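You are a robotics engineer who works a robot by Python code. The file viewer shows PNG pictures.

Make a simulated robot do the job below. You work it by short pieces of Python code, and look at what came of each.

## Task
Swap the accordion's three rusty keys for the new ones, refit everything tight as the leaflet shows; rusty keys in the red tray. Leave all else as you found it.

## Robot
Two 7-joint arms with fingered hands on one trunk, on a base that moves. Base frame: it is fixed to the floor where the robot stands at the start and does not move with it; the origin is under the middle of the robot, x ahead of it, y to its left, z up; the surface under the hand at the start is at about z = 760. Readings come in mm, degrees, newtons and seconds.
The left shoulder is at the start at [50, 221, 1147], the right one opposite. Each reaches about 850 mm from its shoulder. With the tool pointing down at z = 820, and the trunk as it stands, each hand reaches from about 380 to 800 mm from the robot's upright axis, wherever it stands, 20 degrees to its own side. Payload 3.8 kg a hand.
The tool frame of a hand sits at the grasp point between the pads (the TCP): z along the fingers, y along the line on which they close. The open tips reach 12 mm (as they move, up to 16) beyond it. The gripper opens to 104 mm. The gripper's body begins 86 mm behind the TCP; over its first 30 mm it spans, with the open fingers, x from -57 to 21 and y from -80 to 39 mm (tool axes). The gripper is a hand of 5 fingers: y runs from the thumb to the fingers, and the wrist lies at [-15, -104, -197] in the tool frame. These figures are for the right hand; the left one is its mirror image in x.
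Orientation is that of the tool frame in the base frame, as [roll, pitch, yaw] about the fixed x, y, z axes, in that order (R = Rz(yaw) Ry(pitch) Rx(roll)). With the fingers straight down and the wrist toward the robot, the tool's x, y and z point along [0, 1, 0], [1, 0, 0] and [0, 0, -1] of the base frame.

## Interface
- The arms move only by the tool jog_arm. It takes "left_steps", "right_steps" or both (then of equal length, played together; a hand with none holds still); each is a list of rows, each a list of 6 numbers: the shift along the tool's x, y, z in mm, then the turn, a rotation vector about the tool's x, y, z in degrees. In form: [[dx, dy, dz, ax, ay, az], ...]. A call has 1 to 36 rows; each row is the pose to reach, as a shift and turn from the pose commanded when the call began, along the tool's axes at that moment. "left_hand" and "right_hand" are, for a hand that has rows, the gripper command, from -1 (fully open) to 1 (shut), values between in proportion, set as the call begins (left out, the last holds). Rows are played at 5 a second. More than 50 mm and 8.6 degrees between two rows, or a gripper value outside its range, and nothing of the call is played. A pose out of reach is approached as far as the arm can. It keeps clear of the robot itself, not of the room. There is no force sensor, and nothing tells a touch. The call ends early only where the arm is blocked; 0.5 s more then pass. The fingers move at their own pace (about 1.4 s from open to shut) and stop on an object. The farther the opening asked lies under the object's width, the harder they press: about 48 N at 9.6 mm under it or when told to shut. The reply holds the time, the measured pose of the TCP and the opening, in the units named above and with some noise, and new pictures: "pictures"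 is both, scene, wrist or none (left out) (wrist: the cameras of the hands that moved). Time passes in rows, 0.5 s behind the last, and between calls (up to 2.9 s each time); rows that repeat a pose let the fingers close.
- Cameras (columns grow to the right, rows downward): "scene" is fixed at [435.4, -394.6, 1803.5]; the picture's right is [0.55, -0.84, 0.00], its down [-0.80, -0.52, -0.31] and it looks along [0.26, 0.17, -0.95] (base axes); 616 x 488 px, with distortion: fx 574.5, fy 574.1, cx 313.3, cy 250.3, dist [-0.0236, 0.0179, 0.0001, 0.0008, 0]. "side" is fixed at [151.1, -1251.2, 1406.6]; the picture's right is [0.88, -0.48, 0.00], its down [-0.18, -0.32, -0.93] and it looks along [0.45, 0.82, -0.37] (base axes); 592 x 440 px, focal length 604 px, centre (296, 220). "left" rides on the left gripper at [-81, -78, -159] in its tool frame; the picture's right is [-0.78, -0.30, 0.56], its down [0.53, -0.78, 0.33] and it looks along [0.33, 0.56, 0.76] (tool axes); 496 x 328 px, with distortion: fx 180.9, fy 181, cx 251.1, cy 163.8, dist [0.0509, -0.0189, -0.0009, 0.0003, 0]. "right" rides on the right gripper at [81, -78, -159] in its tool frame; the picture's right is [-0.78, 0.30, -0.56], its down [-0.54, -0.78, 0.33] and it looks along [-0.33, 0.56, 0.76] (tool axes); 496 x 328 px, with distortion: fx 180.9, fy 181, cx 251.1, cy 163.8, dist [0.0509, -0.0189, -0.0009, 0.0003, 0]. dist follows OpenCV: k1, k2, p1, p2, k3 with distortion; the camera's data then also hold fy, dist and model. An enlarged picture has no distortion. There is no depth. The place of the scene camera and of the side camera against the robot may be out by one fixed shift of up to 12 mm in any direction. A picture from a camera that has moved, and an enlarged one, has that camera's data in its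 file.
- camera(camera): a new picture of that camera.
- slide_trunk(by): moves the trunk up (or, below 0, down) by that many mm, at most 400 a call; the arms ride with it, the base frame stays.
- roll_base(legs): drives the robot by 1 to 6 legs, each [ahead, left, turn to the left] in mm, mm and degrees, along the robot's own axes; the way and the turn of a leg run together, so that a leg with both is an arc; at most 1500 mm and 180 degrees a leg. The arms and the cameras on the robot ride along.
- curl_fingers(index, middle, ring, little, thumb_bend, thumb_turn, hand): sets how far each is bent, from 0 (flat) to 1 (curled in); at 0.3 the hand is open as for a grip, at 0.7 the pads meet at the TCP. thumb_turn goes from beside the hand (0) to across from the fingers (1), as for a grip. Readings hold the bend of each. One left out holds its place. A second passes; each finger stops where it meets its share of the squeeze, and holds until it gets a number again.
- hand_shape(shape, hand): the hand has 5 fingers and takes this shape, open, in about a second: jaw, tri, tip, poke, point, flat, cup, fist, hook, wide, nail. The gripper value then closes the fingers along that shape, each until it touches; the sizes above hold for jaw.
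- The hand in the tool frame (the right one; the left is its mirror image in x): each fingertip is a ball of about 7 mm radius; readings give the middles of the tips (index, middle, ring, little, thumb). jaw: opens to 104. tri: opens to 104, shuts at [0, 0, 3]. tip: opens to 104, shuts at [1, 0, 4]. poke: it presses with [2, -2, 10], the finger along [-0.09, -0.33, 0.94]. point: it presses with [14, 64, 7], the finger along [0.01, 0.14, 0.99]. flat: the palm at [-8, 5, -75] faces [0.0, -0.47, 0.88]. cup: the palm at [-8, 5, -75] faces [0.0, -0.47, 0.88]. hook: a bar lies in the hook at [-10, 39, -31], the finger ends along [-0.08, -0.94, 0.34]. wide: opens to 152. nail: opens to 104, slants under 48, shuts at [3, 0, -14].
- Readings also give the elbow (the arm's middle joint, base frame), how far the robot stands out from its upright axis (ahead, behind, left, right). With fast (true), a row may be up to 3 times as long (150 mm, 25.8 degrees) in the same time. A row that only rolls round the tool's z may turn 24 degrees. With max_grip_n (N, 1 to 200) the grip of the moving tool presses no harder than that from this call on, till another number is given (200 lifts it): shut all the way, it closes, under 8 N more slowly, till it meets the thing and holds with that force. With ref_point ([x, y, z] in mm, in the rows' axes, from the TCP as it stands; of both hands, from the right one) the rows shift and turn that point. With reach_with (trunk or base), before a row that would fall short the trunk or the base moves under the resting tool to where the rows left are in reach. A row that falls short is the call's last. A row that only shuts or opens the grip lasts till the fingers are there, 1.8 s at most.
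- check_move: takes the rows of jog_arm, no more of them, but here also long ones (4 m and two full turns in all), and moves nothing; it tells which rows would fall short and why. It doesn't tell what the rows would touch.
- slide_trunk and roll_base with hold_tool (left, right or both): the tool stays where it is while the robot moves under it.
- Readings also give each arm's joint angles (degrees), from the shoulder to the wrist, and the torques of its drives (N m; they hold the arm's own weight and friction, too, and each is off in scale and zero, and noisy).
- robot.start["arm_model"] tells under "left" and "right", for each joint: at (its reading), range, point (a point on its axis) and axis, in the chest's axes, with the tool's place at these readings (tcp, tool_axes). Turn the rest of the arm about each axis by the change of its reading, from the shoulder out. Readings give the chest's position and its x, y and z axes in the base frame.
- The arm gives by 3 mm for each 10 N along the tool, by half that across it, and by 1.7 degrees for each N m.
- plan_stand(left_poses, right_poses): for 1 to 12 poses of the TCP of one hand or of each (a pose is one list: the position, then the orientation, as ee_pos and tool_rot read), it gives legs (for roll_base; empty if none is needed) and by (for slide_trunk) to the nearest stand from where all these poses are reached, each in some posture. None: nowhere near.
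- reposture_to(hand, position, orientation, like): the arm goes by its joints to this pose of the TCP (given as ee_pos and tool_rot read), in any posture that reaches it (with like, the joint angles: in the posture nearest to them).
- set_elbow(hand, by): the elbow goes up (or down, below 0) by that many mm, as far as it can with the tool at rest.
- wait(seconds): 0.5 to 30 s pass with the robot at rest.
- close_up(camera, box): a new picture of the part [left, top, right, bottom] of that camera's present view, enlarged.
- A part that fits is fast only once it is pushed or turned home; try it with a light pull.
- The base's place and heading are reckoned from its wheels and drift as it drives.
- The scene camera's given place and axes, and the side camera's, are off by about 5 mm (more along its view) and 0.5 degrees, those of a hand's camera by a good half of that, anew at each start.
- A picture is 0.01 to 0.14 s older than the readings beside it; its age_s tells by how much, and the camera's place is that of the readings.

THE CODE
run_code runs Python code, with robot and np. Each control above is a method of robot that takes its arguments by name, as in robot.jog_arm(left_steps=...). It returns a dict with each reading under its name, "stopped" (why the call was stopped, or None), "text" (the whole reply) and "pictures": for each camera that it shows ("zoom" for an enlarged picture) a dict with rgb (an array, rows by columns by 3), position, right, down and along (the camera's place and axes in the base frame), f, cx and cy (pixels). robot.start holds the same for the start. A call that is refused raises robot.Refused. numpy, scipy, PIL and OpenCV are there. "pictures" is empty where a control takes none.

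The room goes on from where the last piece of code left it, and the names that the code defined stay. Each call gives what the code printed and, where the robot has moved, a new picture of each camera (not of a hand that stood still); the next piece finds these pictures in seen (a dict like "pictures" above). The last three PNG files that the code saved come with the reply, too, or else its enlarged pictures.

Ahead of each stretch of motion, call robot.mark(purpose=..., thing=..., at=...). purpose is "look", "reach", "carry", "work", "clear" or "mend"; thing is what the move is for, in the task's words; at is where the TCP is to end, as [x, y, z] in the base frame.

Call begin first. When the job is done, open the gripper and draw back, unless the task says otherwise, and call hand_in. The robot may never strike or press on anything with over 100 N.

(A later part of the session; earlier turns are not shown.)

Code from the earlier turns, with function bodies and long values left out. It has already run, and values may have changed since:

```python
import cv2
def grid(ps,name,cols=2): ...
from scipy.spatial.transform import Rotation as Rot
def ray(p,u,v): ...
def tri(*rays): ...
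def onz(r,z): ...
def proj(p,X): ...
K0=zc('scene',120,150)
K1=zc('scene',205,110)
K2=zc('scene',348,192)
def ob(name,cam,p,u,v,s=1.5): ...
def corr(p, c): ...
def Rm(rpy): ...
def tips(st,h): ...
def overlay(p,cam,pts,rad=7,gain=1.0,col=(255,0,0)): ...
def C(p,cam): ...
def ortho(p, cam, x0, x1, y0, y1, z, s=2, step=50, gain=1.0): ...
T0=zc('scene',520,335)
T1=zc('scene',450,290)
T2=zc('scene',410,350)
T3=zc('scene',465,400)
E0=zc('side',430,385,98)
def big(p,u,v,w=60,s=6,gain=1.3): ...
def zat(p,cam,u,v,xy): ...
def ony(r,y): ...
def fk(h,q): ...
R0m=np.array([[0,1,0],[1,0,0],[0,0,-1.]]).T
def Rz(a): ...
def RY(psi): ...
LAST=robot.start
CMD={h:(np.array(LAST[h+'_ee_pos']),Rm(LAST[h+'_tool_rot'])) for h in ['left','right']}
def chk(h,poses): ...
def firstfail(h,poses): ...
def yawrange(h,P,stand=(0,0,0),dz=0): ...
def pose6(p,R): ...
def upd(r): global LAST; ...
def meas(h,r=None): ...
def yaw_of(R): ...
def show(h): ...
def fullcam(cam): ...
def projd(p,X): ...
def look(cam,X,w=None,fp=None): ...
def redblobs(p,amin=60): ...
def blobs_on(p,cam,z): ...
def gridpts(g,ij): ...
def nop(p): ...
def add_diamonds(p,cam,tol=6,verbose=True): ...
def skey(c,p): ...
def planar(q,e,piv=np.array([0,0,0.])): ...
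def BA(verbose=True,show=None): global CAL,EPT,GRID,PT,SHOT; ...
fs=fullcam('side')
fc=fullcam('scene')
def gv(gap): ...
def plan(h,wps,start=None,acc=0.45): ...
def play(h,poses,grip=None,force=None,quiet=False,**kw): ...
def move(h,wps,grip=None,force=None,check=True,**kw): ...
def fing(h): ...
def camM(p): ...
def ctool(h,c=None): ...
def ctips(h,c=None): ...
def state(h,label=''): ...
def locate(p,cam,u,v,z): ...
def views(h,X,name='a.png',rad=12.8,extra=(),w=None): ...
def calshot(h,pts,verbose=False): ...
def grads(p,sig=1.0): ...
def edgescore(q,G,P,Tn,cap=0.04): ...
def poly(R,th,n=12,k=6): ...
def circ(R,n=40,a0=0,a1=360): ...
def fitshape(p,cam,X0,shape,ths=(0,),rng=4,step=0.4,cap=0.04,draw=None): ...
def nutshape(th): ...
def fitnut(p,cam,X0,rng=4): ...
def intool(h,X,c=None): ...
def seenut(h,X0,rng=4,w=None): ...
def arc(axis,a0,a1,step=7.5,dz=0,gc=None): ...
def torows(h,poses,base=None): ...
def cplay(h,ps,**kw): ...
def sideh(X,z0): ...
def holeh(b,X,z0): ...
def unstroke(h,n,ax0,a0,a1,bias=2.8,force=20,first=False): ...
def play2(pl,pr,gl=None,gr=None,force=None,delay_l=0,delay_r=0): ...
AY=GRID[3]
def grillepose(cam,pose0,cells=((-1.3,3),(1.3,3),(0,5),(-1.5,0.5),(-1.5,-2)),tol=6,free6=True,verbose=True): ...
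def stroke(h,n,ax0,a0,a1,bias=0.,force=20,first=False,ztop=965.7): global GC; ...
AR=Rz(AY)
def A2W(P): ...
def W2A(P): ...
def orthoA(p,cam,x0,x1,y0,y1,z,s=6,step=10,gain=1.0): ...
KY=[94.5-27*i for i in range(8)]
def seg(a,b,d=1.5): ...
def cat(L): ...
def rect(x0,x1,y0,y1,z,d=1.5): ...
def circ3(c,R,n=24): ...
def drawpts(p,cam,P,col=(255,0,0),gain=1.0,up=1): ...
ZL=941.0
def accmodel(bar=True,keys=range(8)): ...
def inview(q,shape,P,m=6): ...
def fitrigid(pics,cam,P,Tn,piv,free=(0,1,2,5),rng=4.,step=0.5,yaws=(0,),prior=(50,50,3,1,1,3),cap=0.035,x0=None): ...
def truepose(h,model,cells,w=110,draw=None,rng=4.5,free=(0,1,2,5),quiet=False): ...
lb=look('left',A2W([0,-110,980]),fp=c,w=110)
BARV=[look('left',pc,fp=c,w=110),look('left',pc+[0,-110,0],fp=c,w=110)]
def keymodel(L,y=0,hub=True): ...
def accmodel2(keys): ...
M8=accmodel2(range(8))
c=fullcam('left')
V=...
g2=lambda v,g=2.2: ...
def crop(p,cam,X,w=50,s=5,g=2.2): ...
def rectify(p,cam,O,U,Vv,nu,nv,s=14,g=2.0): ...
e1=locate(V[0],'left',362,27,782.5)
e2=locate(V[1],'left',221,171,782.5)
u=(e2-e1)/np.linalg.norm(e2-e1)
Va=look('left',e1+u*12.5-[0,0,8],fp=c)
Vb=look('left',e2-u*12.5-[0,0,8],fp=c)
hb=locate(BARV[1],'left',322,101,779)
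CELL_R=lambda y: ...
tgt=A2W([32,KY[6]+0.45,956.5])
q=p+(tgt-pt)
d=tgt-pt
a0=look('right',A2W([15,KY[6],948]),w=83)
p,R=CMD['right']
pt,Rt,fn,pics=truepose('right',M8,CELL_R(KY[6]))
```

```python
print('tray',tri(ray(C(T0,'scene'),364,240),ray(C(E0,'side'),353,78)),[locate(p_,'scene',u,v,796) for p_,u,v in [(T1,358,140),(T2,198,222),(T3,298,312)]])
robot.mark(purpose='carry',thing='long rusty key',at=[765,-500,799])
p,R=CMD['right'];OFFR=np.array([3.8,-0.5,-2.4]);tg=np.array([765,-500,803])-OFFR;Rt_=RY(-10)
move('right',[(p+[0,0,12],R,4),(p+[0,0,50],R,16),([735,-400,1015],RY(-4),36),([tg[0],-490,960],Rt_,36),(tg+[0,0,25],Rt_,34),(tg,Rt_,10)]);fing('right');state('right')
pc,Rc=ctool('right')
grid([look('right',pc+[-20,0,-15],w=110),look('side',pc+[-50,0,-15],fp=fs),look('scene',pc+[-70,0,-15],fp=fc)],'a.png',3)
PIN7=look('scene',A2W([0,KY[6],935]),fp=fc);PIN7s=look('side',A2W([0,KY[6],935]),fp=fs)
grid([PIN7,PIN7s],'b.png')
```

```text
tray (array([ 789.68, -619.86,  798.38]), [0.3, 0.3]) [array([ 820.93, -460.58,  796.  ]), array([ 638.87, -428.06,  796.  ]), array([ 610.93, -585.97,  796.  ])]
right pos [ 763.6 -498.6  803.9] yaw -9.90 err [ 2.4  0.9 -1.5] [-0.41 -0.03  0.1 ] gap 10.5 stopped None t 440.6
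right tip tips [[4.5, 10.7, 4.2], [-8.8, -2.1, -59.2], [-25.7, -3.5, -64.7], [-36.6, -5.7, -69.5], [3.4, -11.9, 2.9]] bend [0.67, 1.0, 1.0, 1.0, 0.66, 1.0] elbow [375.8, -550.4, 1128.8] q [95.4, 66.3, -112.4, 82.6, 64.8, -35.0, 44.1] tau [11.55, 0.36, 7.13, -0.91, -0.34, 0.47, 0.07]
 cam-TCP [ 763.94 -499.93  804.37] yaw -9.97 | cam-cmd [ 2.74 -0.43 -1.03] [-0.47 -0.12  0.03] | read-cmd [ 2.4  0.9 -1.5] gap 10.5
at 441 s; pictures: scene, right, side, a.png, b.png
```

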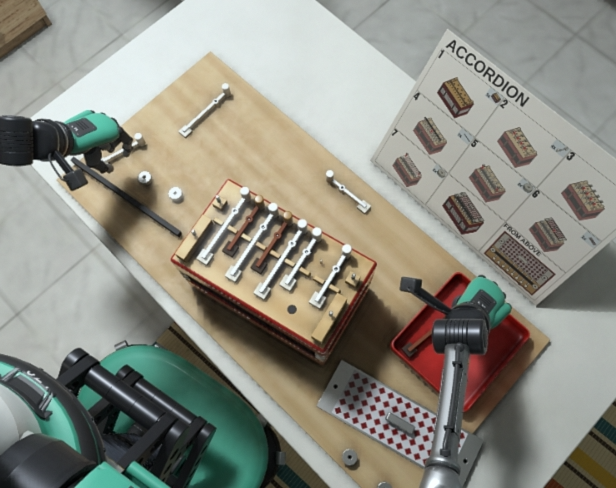

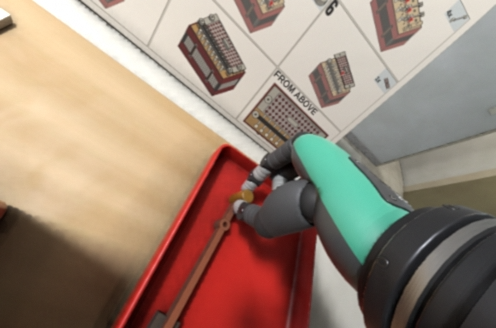

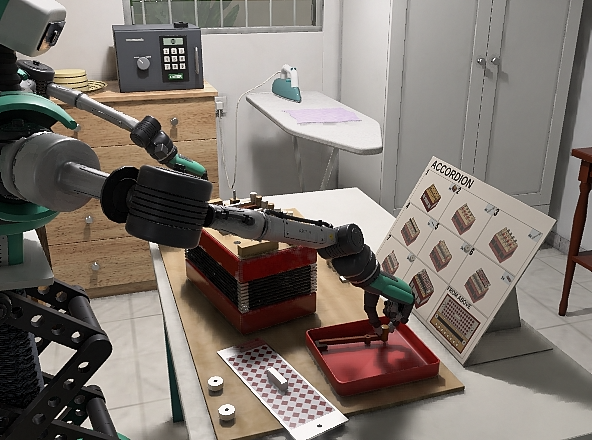

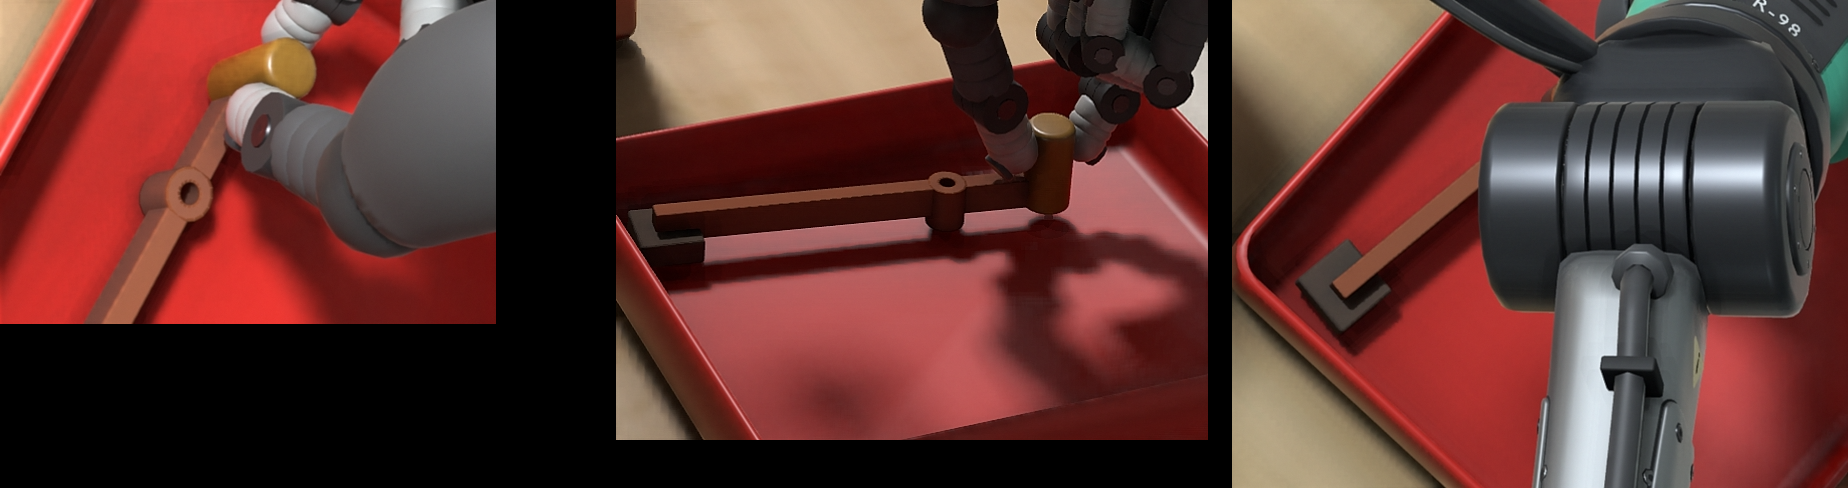

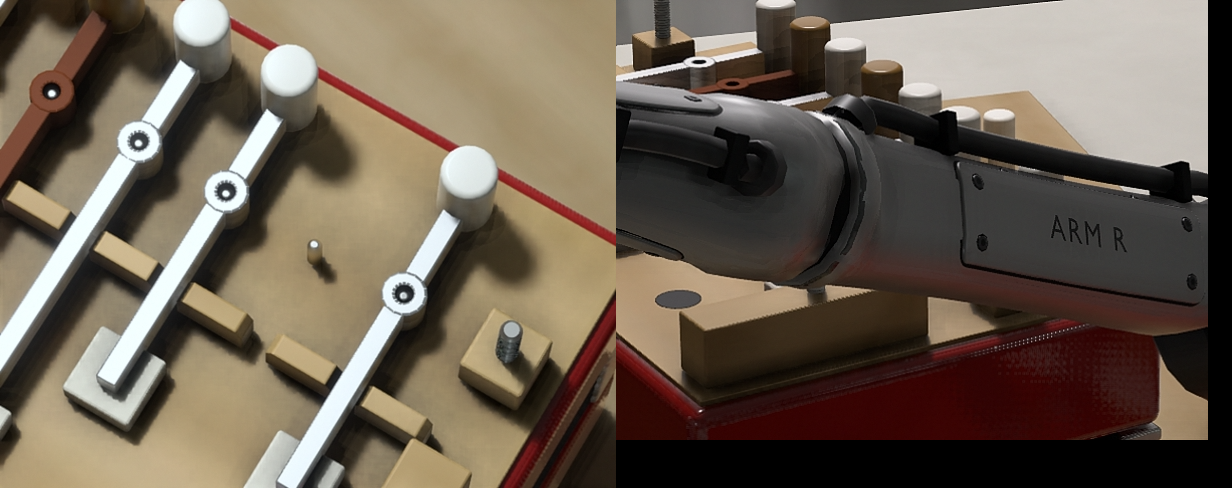

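```python
def release(h,gap,need):
    for k in range(3):
        play(h,[CMD[h]],grip=gv(gap),quiet=True)
        T_=np.array(LAST[h+'_fingertips']);d=T_[0,1]-T_[4,1]
        if d>=need: break
    print('released: tips apart %.1f'%d,'t',LAST['clock'])
    if d<need: raise RuntimeError('fingers not open')
p,R=CMD['right'];move('right',[(p+[0,0,-6.5],R,3)],check=False);state('right')
robot.mark(purpose='clear',thing='long rusty key',at=[765,-500,850])
release('right',26,37)
TRAYZ=CMD['right'][0][2]
p,R=CMD['right'];OFFR=np.array([3.9,-0.5,-2.4]);tgt=A2W([32,KY[3]+0.2,956.5])
robot.mark(purpose='reach',thing='short rusty key',at=list(tgt))
move('right',[(p+[0,0,22],R,11),(p+[0,5,150],R),([730,-400,1005],RY(-3)),(tgt-OFFR+[0,-25,45],RY(AY-0.1)),(tgt-OFFR+[0,0,20],RY(AY-0.1),20),(tgt-OFFR,RY(AY-0.1),7)])
M7=accmodel2([0,1,2,3,4,5,7])
pt,Rt,fn,pics=truepose('right',M7,[[10,KY[3]+15,945],[10,100,945],[-60,KY[3]+15,945],[-60,-40,945]]);d=tgt-pt;print('resid',d);fing('right')
c=fullcam('right');a0=look('right',A2W([25,KY[3],952]),fp=c)
grid([overlay(a0,'right',ctips('right',c)[[0,4]]),look('side',A2W([20,KY[3],948]),fp=fs),look('scene',[700,-500,775],fp=fc)],'a.png',3)
```

```text
right pos [ 761.9 -499.7  797.8] yaw -9.90 err [ 0.7 -0.2 -1.1] [-0.31 -0.05  0.1 ] gap 10.4 stopped None t 441.6
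 cam-TCP [ 762.9  -499.75  798.95] yaw -9.86 | cam-cmd [ 1.7  -0.25  0.05] [-0.45 -0.03  0.14] | read-cmd [ 0.7 -0.2 -1.1] gap 10.4
released: tips apart 44.0 t 443.3
right pos [ 690.2 -182.   956.4] yaw 2.10 err [ 1.67 -2.7  -2.5 ] [-0.1   0.1  -0.08] gap 26.3 stopped None t 447.4
right true TCP (acc frame) [ 31.38  13.38 956.11] yaw-acc -0.08 fit [-0.8  -0.44 -0.13  0.    0.   -0.07] score 0.56 | true-cmd [ 3.3  -0.84 -2.79]
resid [0.6  0.34 0.39]
right tip tips [[-1.0, 19.7, 3.4], [-9.0, -3.9, -47.5], [-24.9, -7.2, -54.6], [-36.9, -9.9, -61.6], [-0.8, -21.0, 2.7]] bend [0.59, 0.93, 0.95, 0.96, 0.6, 1.0] elbow [446.5, -488.9, 1188.3] q [110.3, 47.4, -103.5, 116.2, 60.4, -69.5, 74.1] tau [11.81, -0.22, 7.29, -0.93, -0.73, 0.18, 0.02]
at 447 s; pictures: scene, right, side, a.png
```

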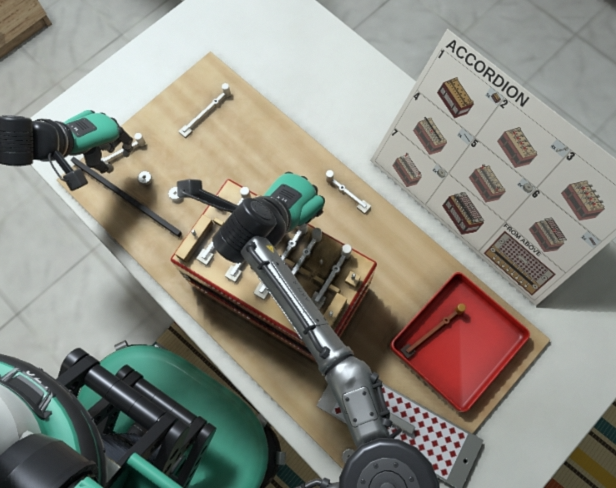

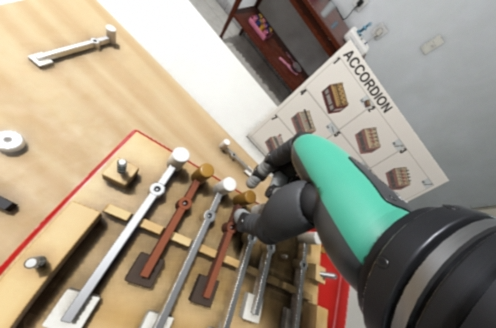

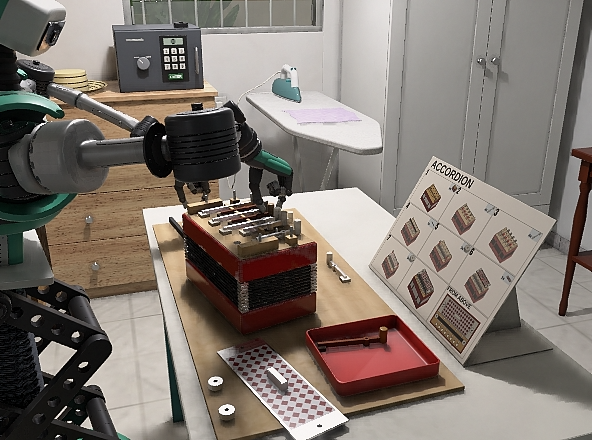

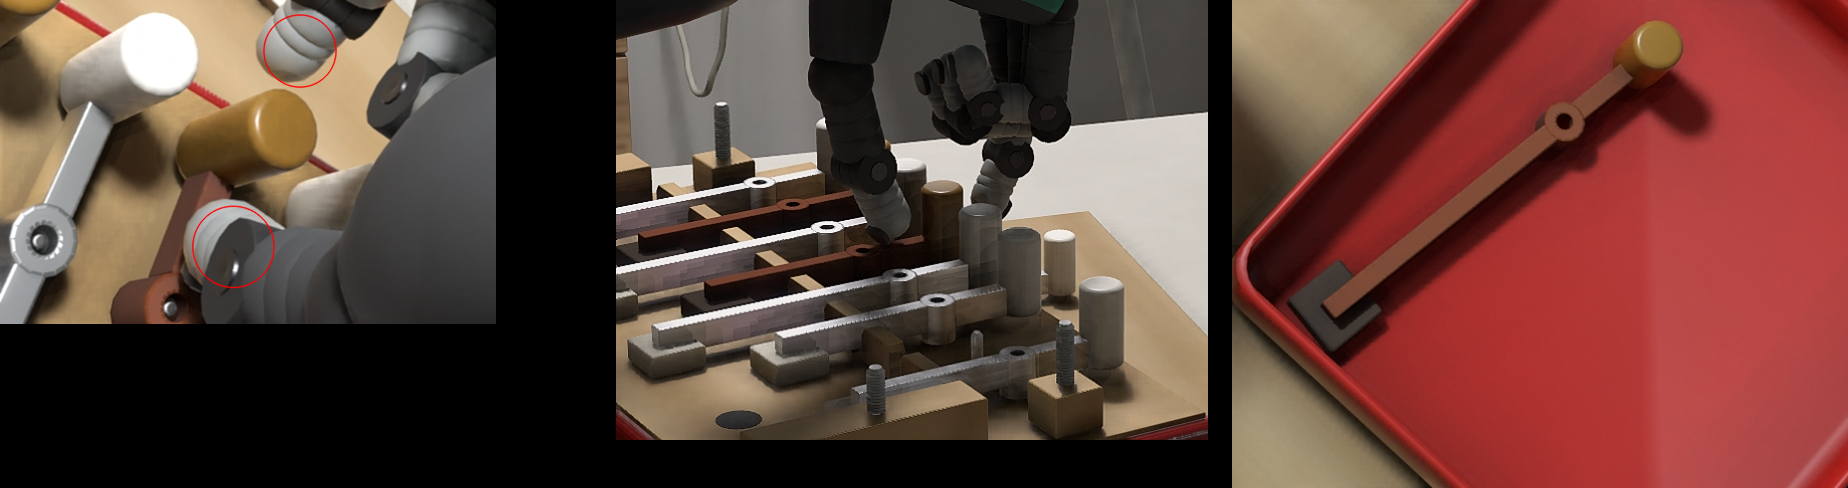

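```python
def rusty_out(tray_xy):
    play('right',[CMD['right']],grip=1.0,force=16,quiet=True);fing('right')
    p,R=CMD['right'];tg=np.r_[np.array(tray_xy)-[3,0],TRAYZ+0.5];Rt_=RY(-8)
    robot.mark(purpose='carry',thing='short rusty key',at=list(tg))
    move('right',[(p+[0,0,16],R,4),(p+[0,0,28],R,10)],check=False);fing('right')
    c=fullcam('right');pc,Rc=ctool('right',c);a0=look('right',pc+[-25,0,-12],fp=c,w=110);b0=look('side',pc+[-25,0,-12],fp=fs)
    T_=np.array(LAST['right_fingertips'])
    if not(19<T_[0,1]-T_[4,1]<30): grid([a0,b0],'a.png');raise RuntimeError('grip?')
    move('right',[(p+[5,-20,55],R,20),([735,-420,1012],RY(-3),38),([tg[0],tg[1]+10,950],Rt_,38),(tg+[0,0,28],Rt_,34),(tg+[0,0,7],Rt_,12),(tg,Rt_,3.5)]);fing('right');state('right')
    pc,Rc=ctool('right');return [a0,b0,look('right',pc+[-25,0,-12],w=110),look('side',pc+[-50,0,-15],fp=fs)]
ims=rusty_out([760,-540]);grid(ims,'a.png')
```

```text
right tip tips [[0.8, 10.9, 3.8], [-8.4, -4.8, -53.2], [-25.0, -6.4, -61.7], [-35.8, -6.9, -65.3], [0.3, -13.3, 2.3]] bend [0.66, 0.97, 0.99, 0.99, 0.66, 1.0] elbow [446.5, -488.9, 1188.3] q [110.2, 47.5, -103.5, 116.2, 60.3, -69.5, 74.1] tau [11.85, -0.76, 7.21, -0.71, -0.46, 0.09, 0.02]
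right pos [ 690.7 -180.8  984.9] yaw 2.10 err [ 2.17 -1.5  -2.  ] [-0.2   0.09 -0.08] gap 7.3 stopped None t 450.8
right tip tips [[0.8, 10.9, 3.8], [-8.6, -2.0, -57.8], [-25.0, -5.1, -65.9], [-35.8, -5.0, -69.6], [0.3, -13.3, 2.3]] bend [0.66, 1.0, 1.0, 1.0, 0.66, 1.0] elbow [446.2, -490.7, 1201.1] q [113.8, 47.4, -102.3, 115.8, 64.7, -71.2, 72.1] tau [12.48, -0.59, 7.6, -1.49, -0.57, 0.1, 0.08]
right pos [ 758.5 -542.7  798.9] yaw -8.20 err [ 1.5 -2.7 -0.5] [ 0.01  0.1  -0.2 ] gap 7.3 stopped None t 455.9
right tip tips [[0.9, 12.3, 4.6], [-7.8, -3.0, -58.5], [-24.8, -3.8, -65.8], [-37.1, -5.3, -70.6], [2.8, -12.9, 2.6]] bend [0.65, 1.0, 1.0, 1.0, 0.66, 1.0] elbow [366.2, -551.8, 1128.8] q [95.4, 67.8, -113.7, 76.9, 76.0, -30.6, 29.8] tau [10.81, -0.08, 6.71, -1.18, -0.26, 0.68, 0.08]
 cam-TCP [ 760.33 -540.32  798.68] yaw -8.17 | cam-cmd [ 3.33 -0.32 -0.72] [-0.16 -0.04 -0.17] | read-cmd [ 1.5 -2.7 -0.5] gap 7.3
at 456 s; pictures: scene, right, side, a.png
```

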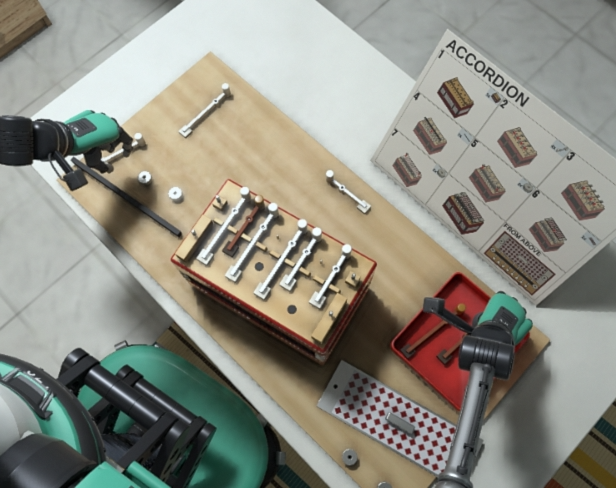

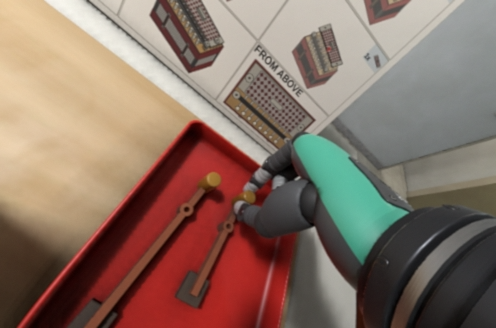

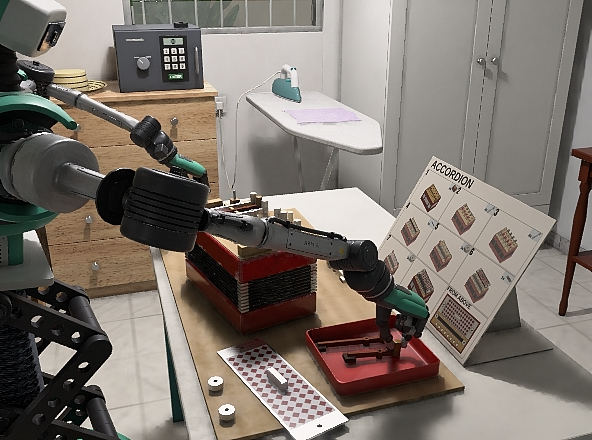

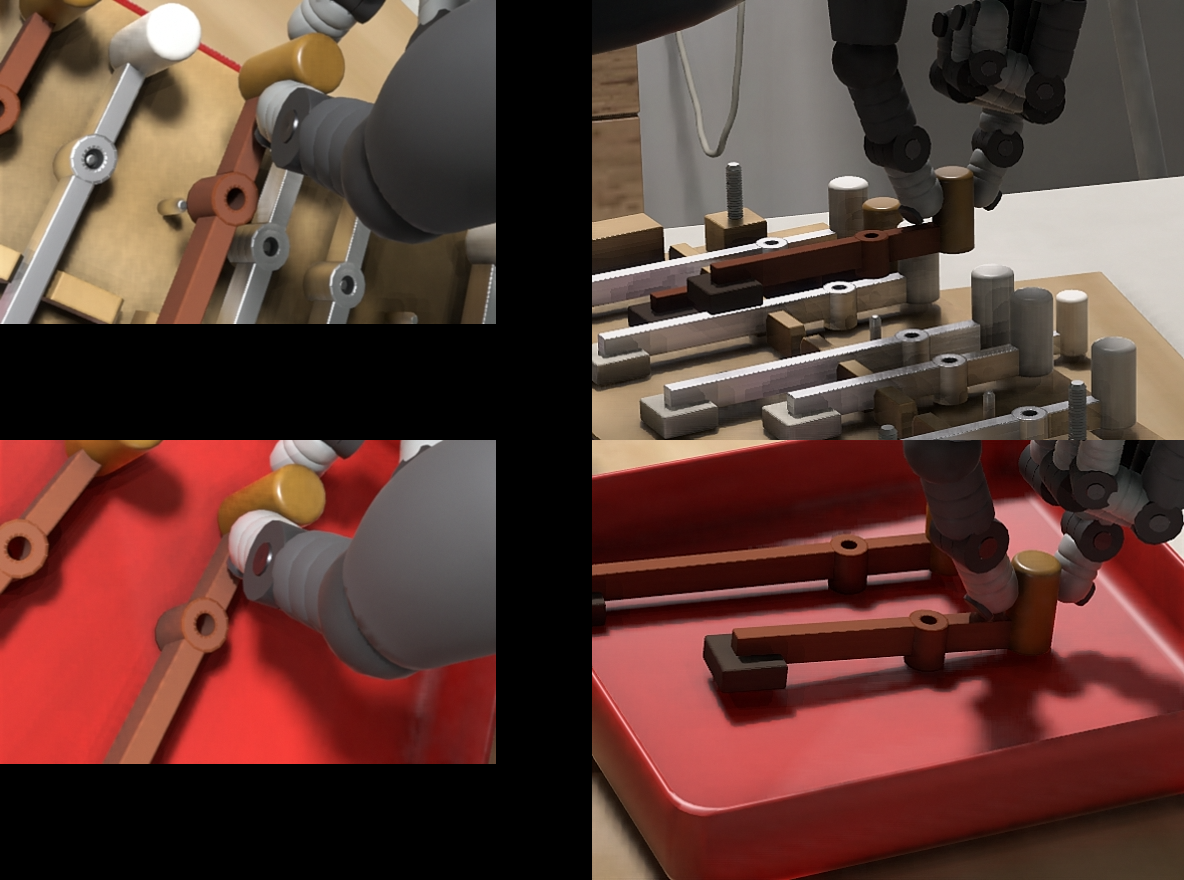

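```python
robot.mark(purpose='clear',thing='short rusty key',at=[760,-540,850])
release('right',26,37)
p,R=CMD['right'];OFFR=np.array([3.5,-0.7,-2.6]);tgt=A2W([32,KY[1],956.5])
robot.mark(purpose='reach',thing='short rusty key',at=list(tgt))
move('right',[(p+[0,0,22],R,11),(p+[0,8,150],R),([730,-410,1005],RY(-3)),(tgt-OFFR+[0,-25,45],RY(AY-0.1)),(tgt-OFFR+[0,0,20],RY(AY-0.1),20),(tgt-OFFR,RY(AY-0.1),7)])
M6=accmodel2([0,1,2,4,5,7])
pt,Rt,fn,pics=truepose('right',M6,[[10,KY[1]+25,945],[-10,0,945],[-60,KY[1]+25,945],[-60,0,945]]);d=tgt-pt;print('resid',d);fing('right')
if np.linalg.norm(d[:2])>1.0:
    p,R=CMD['right'];play('right',[(p+d,R)],quiet=True)
if np.linalg.norm(d)<3:
    ims=rusty_out([745,-578]);grid(ims,'a.png')
```

```text
released: tips apart 44.6 t 457.4
right pos [ 688.9 -127.7  956.5] yaw 2.00 err [ 2.1  -2.36 -2.6 ] [-0.3  -0.01 -0.18] gap 25.0 stopped None t 462.7
right true TCP (acc frame) [ 32.36  67.35 955.63] yaw-acc -0.07 fit [-1.1  -0.26  1.48  0.    0.   -0.17] score 0.50 | true-cmd [ 3.87 -0.84 -3.47]
resid [-0.37  0.14  0.87]
right tip tips [[0.1, 19.9, 4.4], [-9.2, -4.2, -46.4], [-23.9, -6.6, -55.9], [-36.1, -7.8, -61.6], [-0.4, -20.9, 3.0]] bend [0.59, 0.93, 0.95, 0.96, 0.61, 1.0] elbow [477.6, -445.9, 1194.1] q [110.2, 37.3, -103.3, 112.4, 60.5, -72.0, 80.0] tau [12.95, -0.65, 7.37, -1.66, -0.66, -0.02, 0.01]
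right tip tips [[1.9, 11.9, 3.8], [-8.9, -3.2, -58.0], [-25.4, -6.0, -65.2], [-36.8, -5.6, -70.0], [1.0, -11.0, 2.9]] bend [0.66, 1.0, 1.0, 1.0, 0.67, 1.0] elbow [477.6, -445.9, 1194.1] q [110.2, 37.3, -103.3, 112.4, 60.5, -72.0, 80.1] tau [13.03, 0.0, 7.44, -1.67, -0.81, 0.07, 0.01]
right pos [ 689.3 -126.6  984.9] yaw 2.00 err [ 2.5  -1.26 -2.2 ] [-0.3  -0.11 -0.18] gap 9.8 stopped None t 466.8
right tip tips [[1.9, 11.9, 3.8], [-8.7, -1.6, -57.6], [-25.3, -5.1, -64.6], [-36.3, -4.7, -70.8], [1.0, -11.0, 2.9]] bend [0.66, 1.0, 1.0, 1.0, 0.67, 1.0] elbow [475.5, -447.0, 1209.9] q [113.7, 37.4, -101.9, 112.1, 64.8, -73.5, 78.1] tau [12.41, -0.72, 7.3, -2.06, -0.67, 0.06, 0.0]
right pos [ 743.8 -580.1  798.6] yaw -8.00 err [ 1.8 -2.1 -0.8] [-0.09  0.11 -0.  ] gap 9.8 stopped None t 472.0
right tip tips [[1.9, 11.9, 3.8], [-8.7, -1.6, -57.6], [-24.6, -5.2, -65.9], [-36.3, -4.7, -70.8], [2.0, -11.2, 3.0]] bend [0.66, 1.0, 1.0, 1.0, 0.67, 1.0] elbow [354.4, -559.7, 1121.2] q [93.0, 71.2, -111.0, 74.1, 83.7, -29.6, 18.4] tau [9.3, 1.54, 5.93, -1.53, -0.12, 0.46, -0.05]
 cam-TCP [ 744.6  -580.17  798.07] yaw -8.00 | cam-cmd [ 2.6  -2.17 -1.33] [-0.07  0.1  -0.  ] | read-cmd [ 1.8 -2.1 -0.8] gap 9.8
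at 472 s; pictures: scene, right, side, a.png
```

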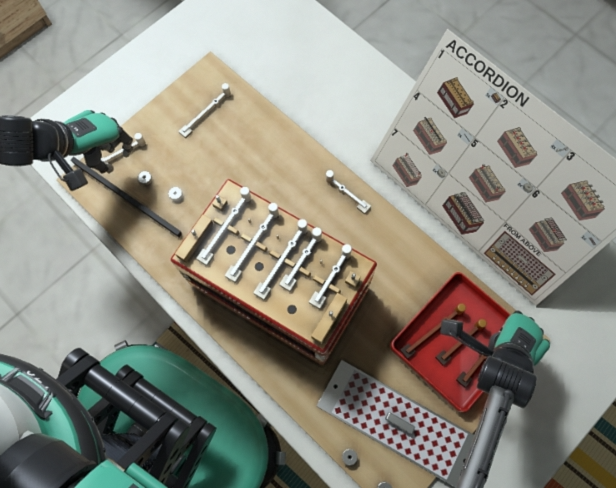

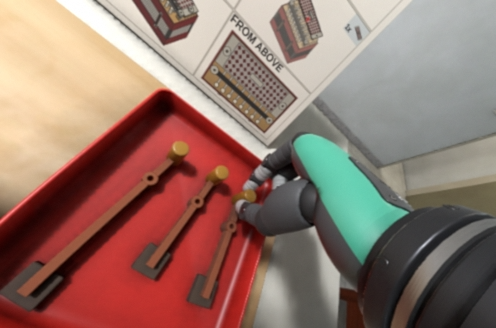

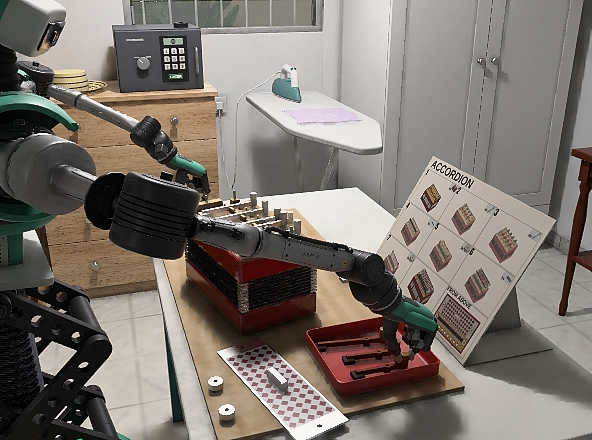

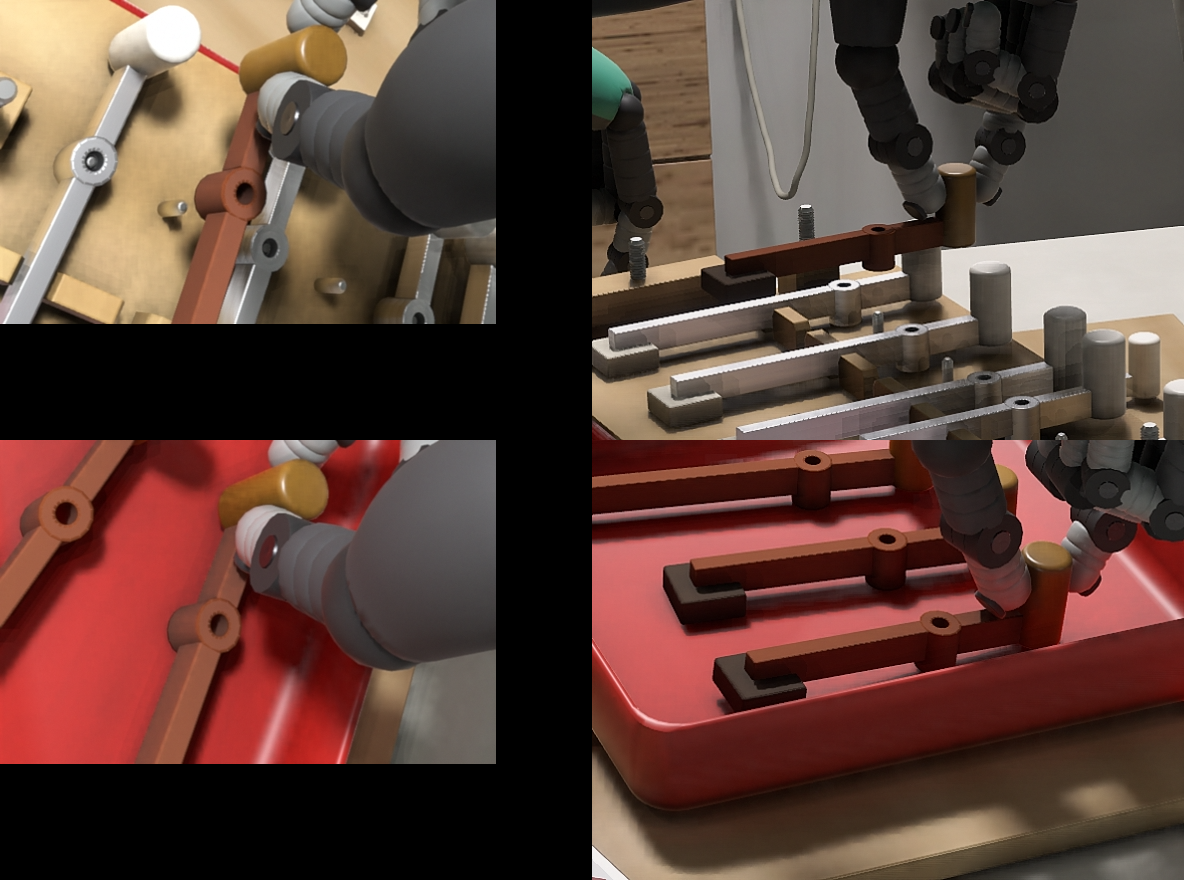

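```python
robot.mark(purpose='clear',thing='short rusty key',at=[740,-500,960])
release('right',26,37)
p,R=CMD['right'];move('right',[(p+[0,0,22],R,11),([745,-530,940],RY(10))])
M5=accmodel2([0,2,4,5,7])
SC=[look('scene',A2W([x,y,941]),fp=fc) for x,y in [(0,60),(0,-60),(-60,60),(-60,-60)]]
x,s,fn,_=fitrigid(SC,'scene',A2W(M5[0]),M5[1]@AR.T,A2W([0,0,941]),free=(0,1,5),rng=1.5);print('accordion shift',x,s)
def keyfull(L):
    """key in its own frame: origin at the hub's top, x to the button"""
    P,Tn=keymodel(L);pal=rect(-L-7.7,-L+12.3,-10,10,ZL-6,2)
    keep=~((np.abs(pal[0][:,1])<3.5)&(pal[0][:,0]>-L))
    return np.r_[P,pal[0][keep]]-[0,0,ZL+.4],np.r_[Tn,pal[1][keep]]
def fitkey(pics,cam,L,X0,R0,free=(0,1,5),rng=4,yaws=np.arange(-4,4.1,1),prior=(50,50,3,3,3,10),draw=None):
    P,Tn=keyfull(L);Pw=np.array(X0)+P@R0.T
    x,s,fn,Rr=fitrigid(pics,cam,Pw,Tn@R0.T,np.array(X0,float),free=free,rng=rng,yaws=yaws,prior=prior)
    X=np.array(X0)+x[:3];R=Rr@R0
    ims=[drawpts(p,p.get('cam',cam),fn(Pw),gain=1.2,up=1.2) for p in pics]
    return X,R,s,ims
def rpy(R): return Rot.from_matrix(R).as_euler('xyz',degrees=True)
KEY={};ims=[]
for n,L,pic in [('A',60,K0),('B',92,K1),('C',60,K2)]:
    d=PT[n+'b']-PT[n+'h'];X,R,s,im=fitkey([pic],'scene',L,np.r_[PT[n+'h'][:2],780.3],Rz(np.degrees(np.arctan2(d[1],d[0]))),rng=5,yaws=np.arange(-6,6.1,1))
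    KEY[n]=(X,R,L);print(n,X,rpy(R),s,'button',X+R@[32,0,18]);ims+=im
ims.append(drawpts(SC[0],'scene',A2W([[0,KY[1],938],[0,KY[3],938],[0,KY[1],928],[0,KY[3],928]]),up=1.2))
grid(ims,'a.png')
```

```text
released: tips apart 43.6 t 473.5
right pos [ 746.9 -531.6  939. ] yaw 10.10 err [ 1.9 -1.6 -1. ] [-0.26 -0.25  0.1 ] gap 28.0 stopped None t 475.4
accordion shift [ 0.13  0.11  0.    0.    0.   -0.01] 0.8049378588994659
A [689.9 218.2 780.3] [  0.     0.   -24.07] 0.7391190360840412 button [719.11 205.15 798.3 ]
B [876.14 132.99 780.3 ] [ 0.    0.   -8.53] 0.7889388844447451 button [907.78 128.24 798.3 ]
C [ 854.17 -188.73  780.3 ] [ 0.    0.   81.82] 0.7506679901349015 button [ 858.72 -157.05  798.3 ]
at 475 s; pictures: scene, right, side, a.png
```

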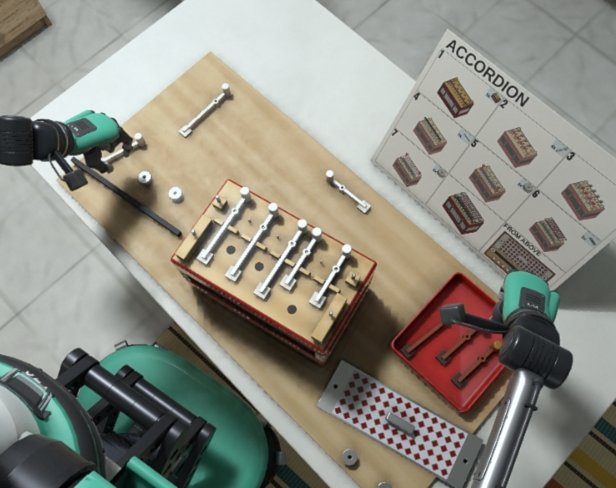

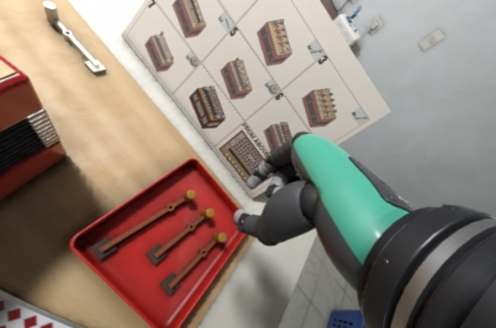

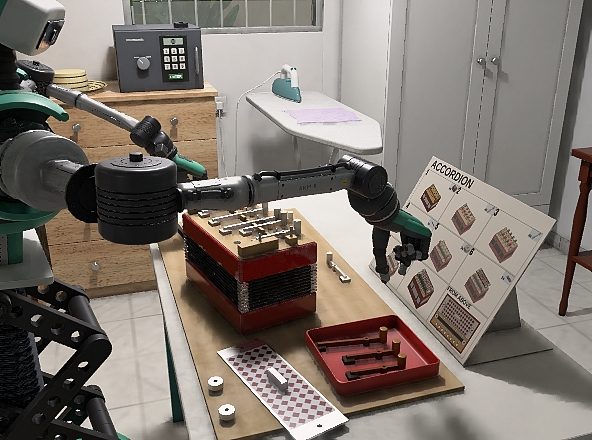

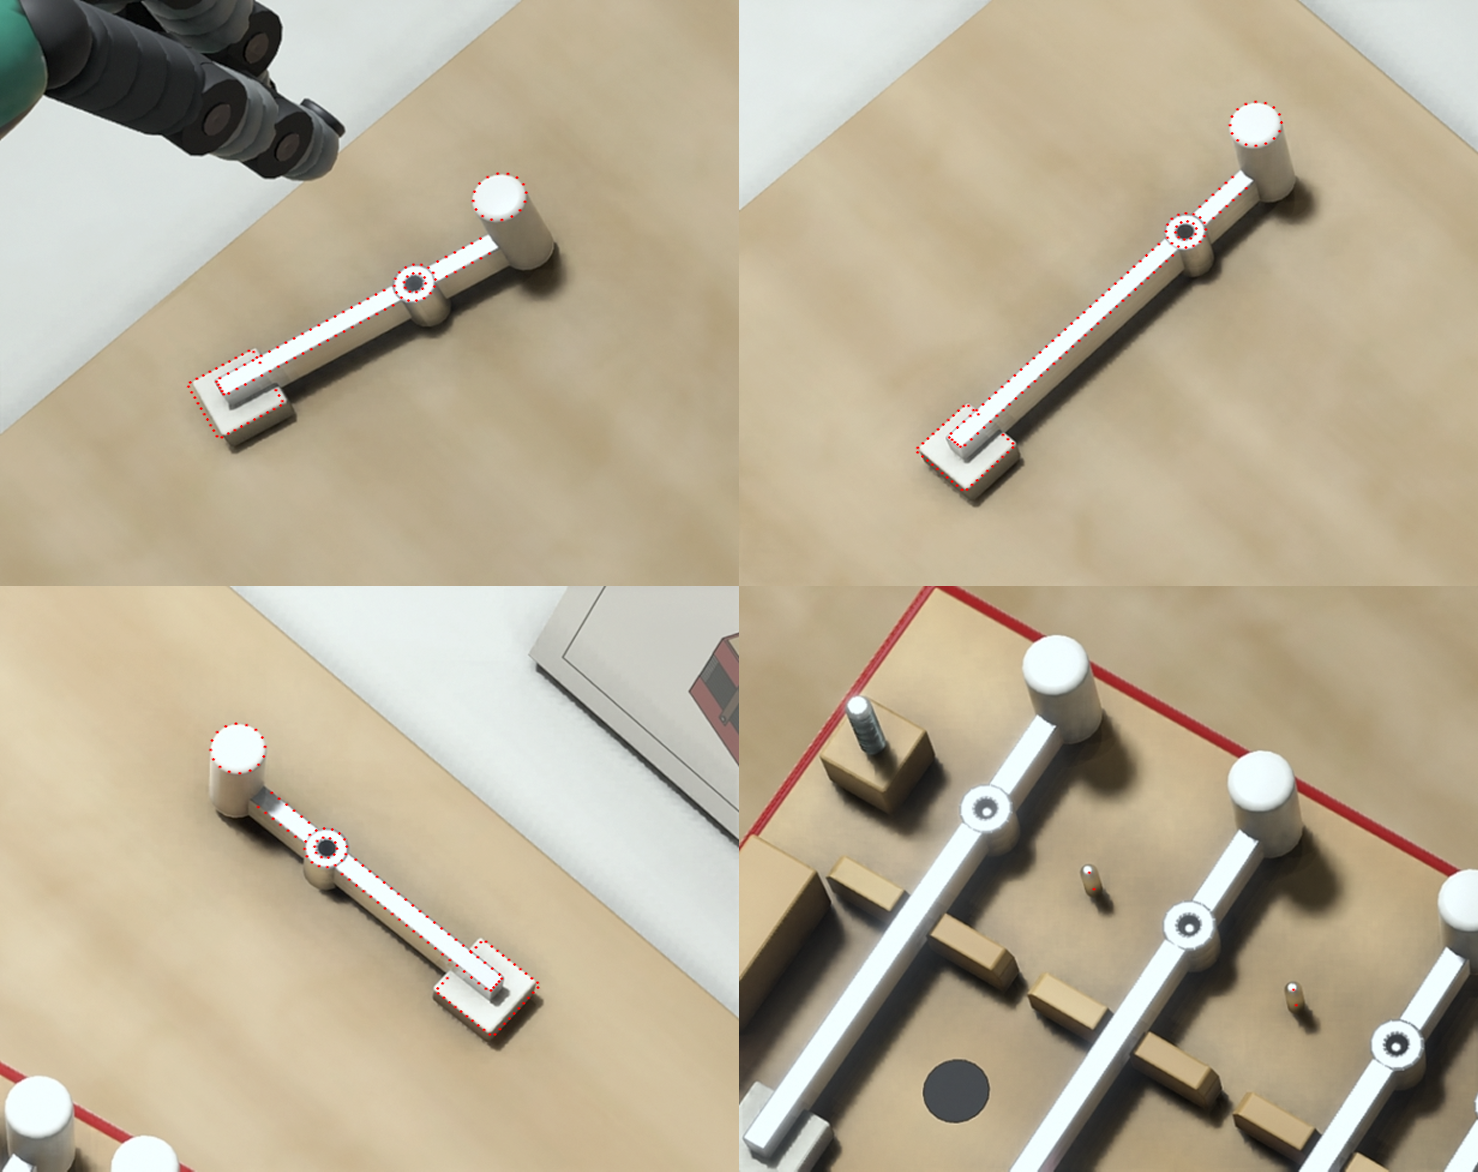

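```python
XA,RA,_=KEY['A'];bA=XA+RA@[32,0,15];psiA=rpy(RA)[2];OFFL=np.array([3,-0.5,-4.3])
robot.mark(purpose='reach',thing='new short key',at=list(bA))
move('left',[(bA-OFFL+[-10,-5,45],RY(psiA),30),(bA-OFFL+[0,0,22],RY(psiA),15)],grip=gv(26));fing('left');state('left')
def seekey(h,L,X0,R0,free=(0,1,2,5),rng=4,yaws=np.arange(-3,3.1,1),prior=(50,50,3,3,3,10)):
    c=fullcam(h);pics=[look(h,X0+R0@[12,0,6],fp=c,w=100),look(h,X0+R0@[-L+10,0,0],fp=c,w=100)]
    X,R,s,ims=fitkey(pics,h,L,X0,R0,free=free,rng=rng,yaws=yaws,prior=prior)
    p,Rt=ctool(h,c);Xt=Rt.T@(X-p);Rk=Rt.T@R
    print(h,'key hub',X,'rpy',rpy(R),'score %.2f'%s,'| in tool: hub',Xt,'button top',Xt+Rk@[32,0,18],'rel rpy',rpy(R0m@Rk))
    return X,R,Xt,Rk,ims
X,R,Xt,Rk,ims=seekey('left',60,XA,RA)
c=fullcam('left');a0=look('left',ctool('left',c)[0],fp=c)
grid(ims+[overlay(a0,'left',ctips('left',c)[[0,4]])],'a.png',3)
```

```text
left pos [718.6 206.  819.3] yaw -24.10 err [ 2.49  0.35 -2.3 ] [ 0.18 -0.08 -0.03] gap 26.5 stopped None t 477.7
left tip tips [[0.2, 19.6, 3.9], [8.8, -3.8, -46.3], [25.5, -7.4, -55.3], [35.7, -9.2, -61.5], [-0.2, -21.8, 2.8]] bend [0.59, 0.93, 0.95, 0.96, 0.6, 1.0] elbow [380.0, 402.2, 1154.8] q [106.1, 64.7, -123.4, 99.8, -103.7, 28.4, -160.4] tau [12.13, -1.0, 7.66, -0.74, 0.08, -0.7, -0.13]
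 cam-TCP [717.83 205.22 815.65] yaw -23.96 | cam-cmd [ 1.71 -0.43 -5.95] [ 0.04 -0.2   0.11] | read-cmd [ 2.49  0.35 -2.3 ] gap 26.5
left key hub [690.11 216.44 779.06] rpy [  0.     0.   -24.37] score 0.60 | in tool: hub [ -1.08 -29.99  36.5 ] button top [-1.27  2.06 18.59] rel rpy [-0.11  0.16 -0.41]
at 478 s; pictures: scene, left, side, a.png
```

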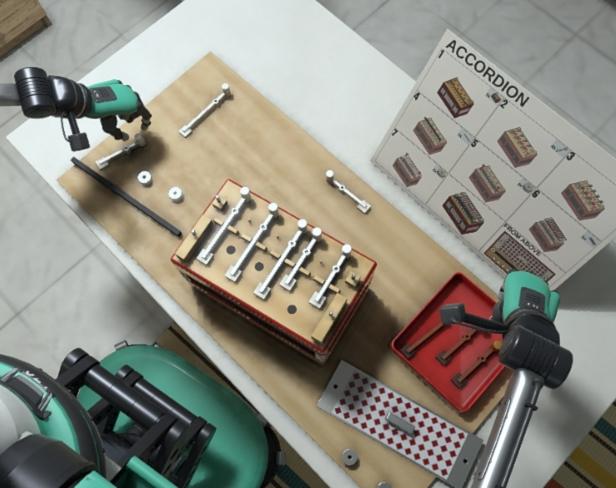

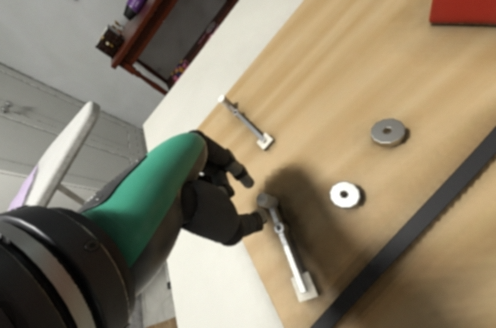

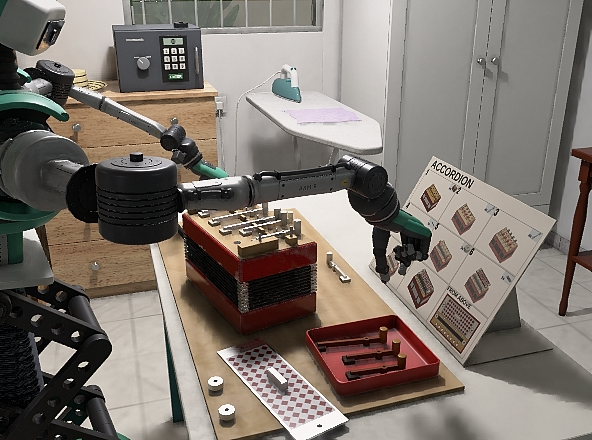

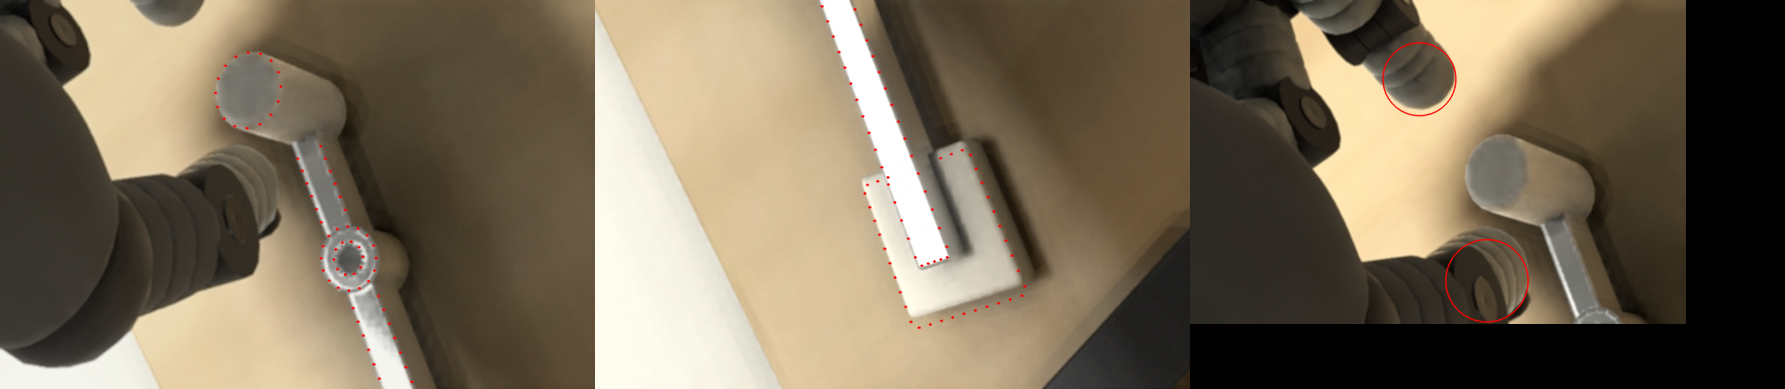

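```python
def keyfull(L):
    P,Tn=keymodel(L);pal=rect(-L-6.5,-L+13.5,-10,10,ZL-6,2)
    keep=~((np.abs(pal[0][:,1])<3.5)&(pal[0][:,0]>-L))
    return np.r_[P,pal[0][keep]]-[0,0,ZL+.4],np.r_[Tn,pal[1][keep]]
def btop(Xt,Rk): return Xt+Rk@[32,0,18]
p,Rc=CMD['left'];d=btop(Xt,Rk)-[0,-0.3,-3];q=p+Rc@d
move('left',[(q+[0,0,9],Rc,8),(q,Rc,5)])
X,R,Xt,Rk,ims=seekey('left',60,X,R,rng=3);d=btop(Xt,Rk)-[0,-0.3,-3];print('resid',d)
if abs(d[0])>0.6 or np.linalg.norm(d)>1.6:
    play('left',[(q+Rc@d,Rc)],quiet=True)
play('left',[CMD['left']],grip=1.0,force=16,quiet=True);fing('left')
robot.mark(purpose='carry',thing='new short key',at=list(A2W([32,KY[1],956.5])))
p,Rc=CMD['left'];move('left',[(p+[0,0,12],Rc,5),(p+[0,0,40],Rc,14)]);fing('left')
X,R,Xt,Rk,ims2=seekey('left',60,X+[0,0,40],R,free=(0,1,2,3,4,5),yaws=np.arange(-10,10.1,1))
grid(ims+ims2,'a.png')
```

```text
left pos [719.8 202.  797.6] yaw -24.10 err [ 2.05 -1.53 -2.41] [ 0.18 -0.08 -0.03] gap 26.5 stopped None t 479.0
left key hub [688.71 217.42 778.2 ] rpy [  0.     0.   -24.18] score 0.62 | in tool: hub [  0.66 -32.38  16.87] button top [ 0.52 -0.33 -1.05] rel rpy [-0.06  0.15 -0.28]
resid [ 0.52 -0.03  1.95]
left tip tips [[-0.3, 11.2, 4.4], [9.0, -3.2, -51.9], [24.8, -6.9, -61.1], [36.1, -6.8, -66.8], [-0.6, -13.5, 1.6]] bend [0.67, 0.96, 0.99, 1.0, 0.65, 1.0] elbow [389.0, 395.8, 1148.4] q [102.9, 62.7, -123.7, 97.5, -106.1, 25.4, -158.4] tau [12.1, -1.07, 7.79, -0.94, 0.0, -0.64, -0.05]
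left pos [719.5 202.7 836.7] yaw -24.10 err [ 1.56 -1.32 -1.35] [ 0.18 -0.08 -0.03] gap 11.3 stopped None t 482.6
left tip tips [[-0.3, 11.2, 4.4], [8.7, -1.7, -58.6], [25.4, -5.1, -67.1], [37.8, -7.1, -71.5], [-0.6, -13.5, 1.6]] bend [0.67, 1.0, 1.0, 1.0, 0.65, 1.0] elbow [382.8, 399.9, 1164.0] q [109.9, 64.6, -125.4, 100.6, -101.6, 29.5, -161.0] tau [12.46, -1.49, 8.25, -0.99, 0.06, -0.55, -0.13]
left key hub [688.7  218.14 819.16] rpy [  0.36  -0.86 -26.21] score 0.51 | in tool: hub [  0.82 -32.22  13.49] button top [-0.5  -0.48 -4.93] rel rpy [ 0.29 -0.75 -2.22]
at 483 s; pictures: scene, left, side, a.png
```

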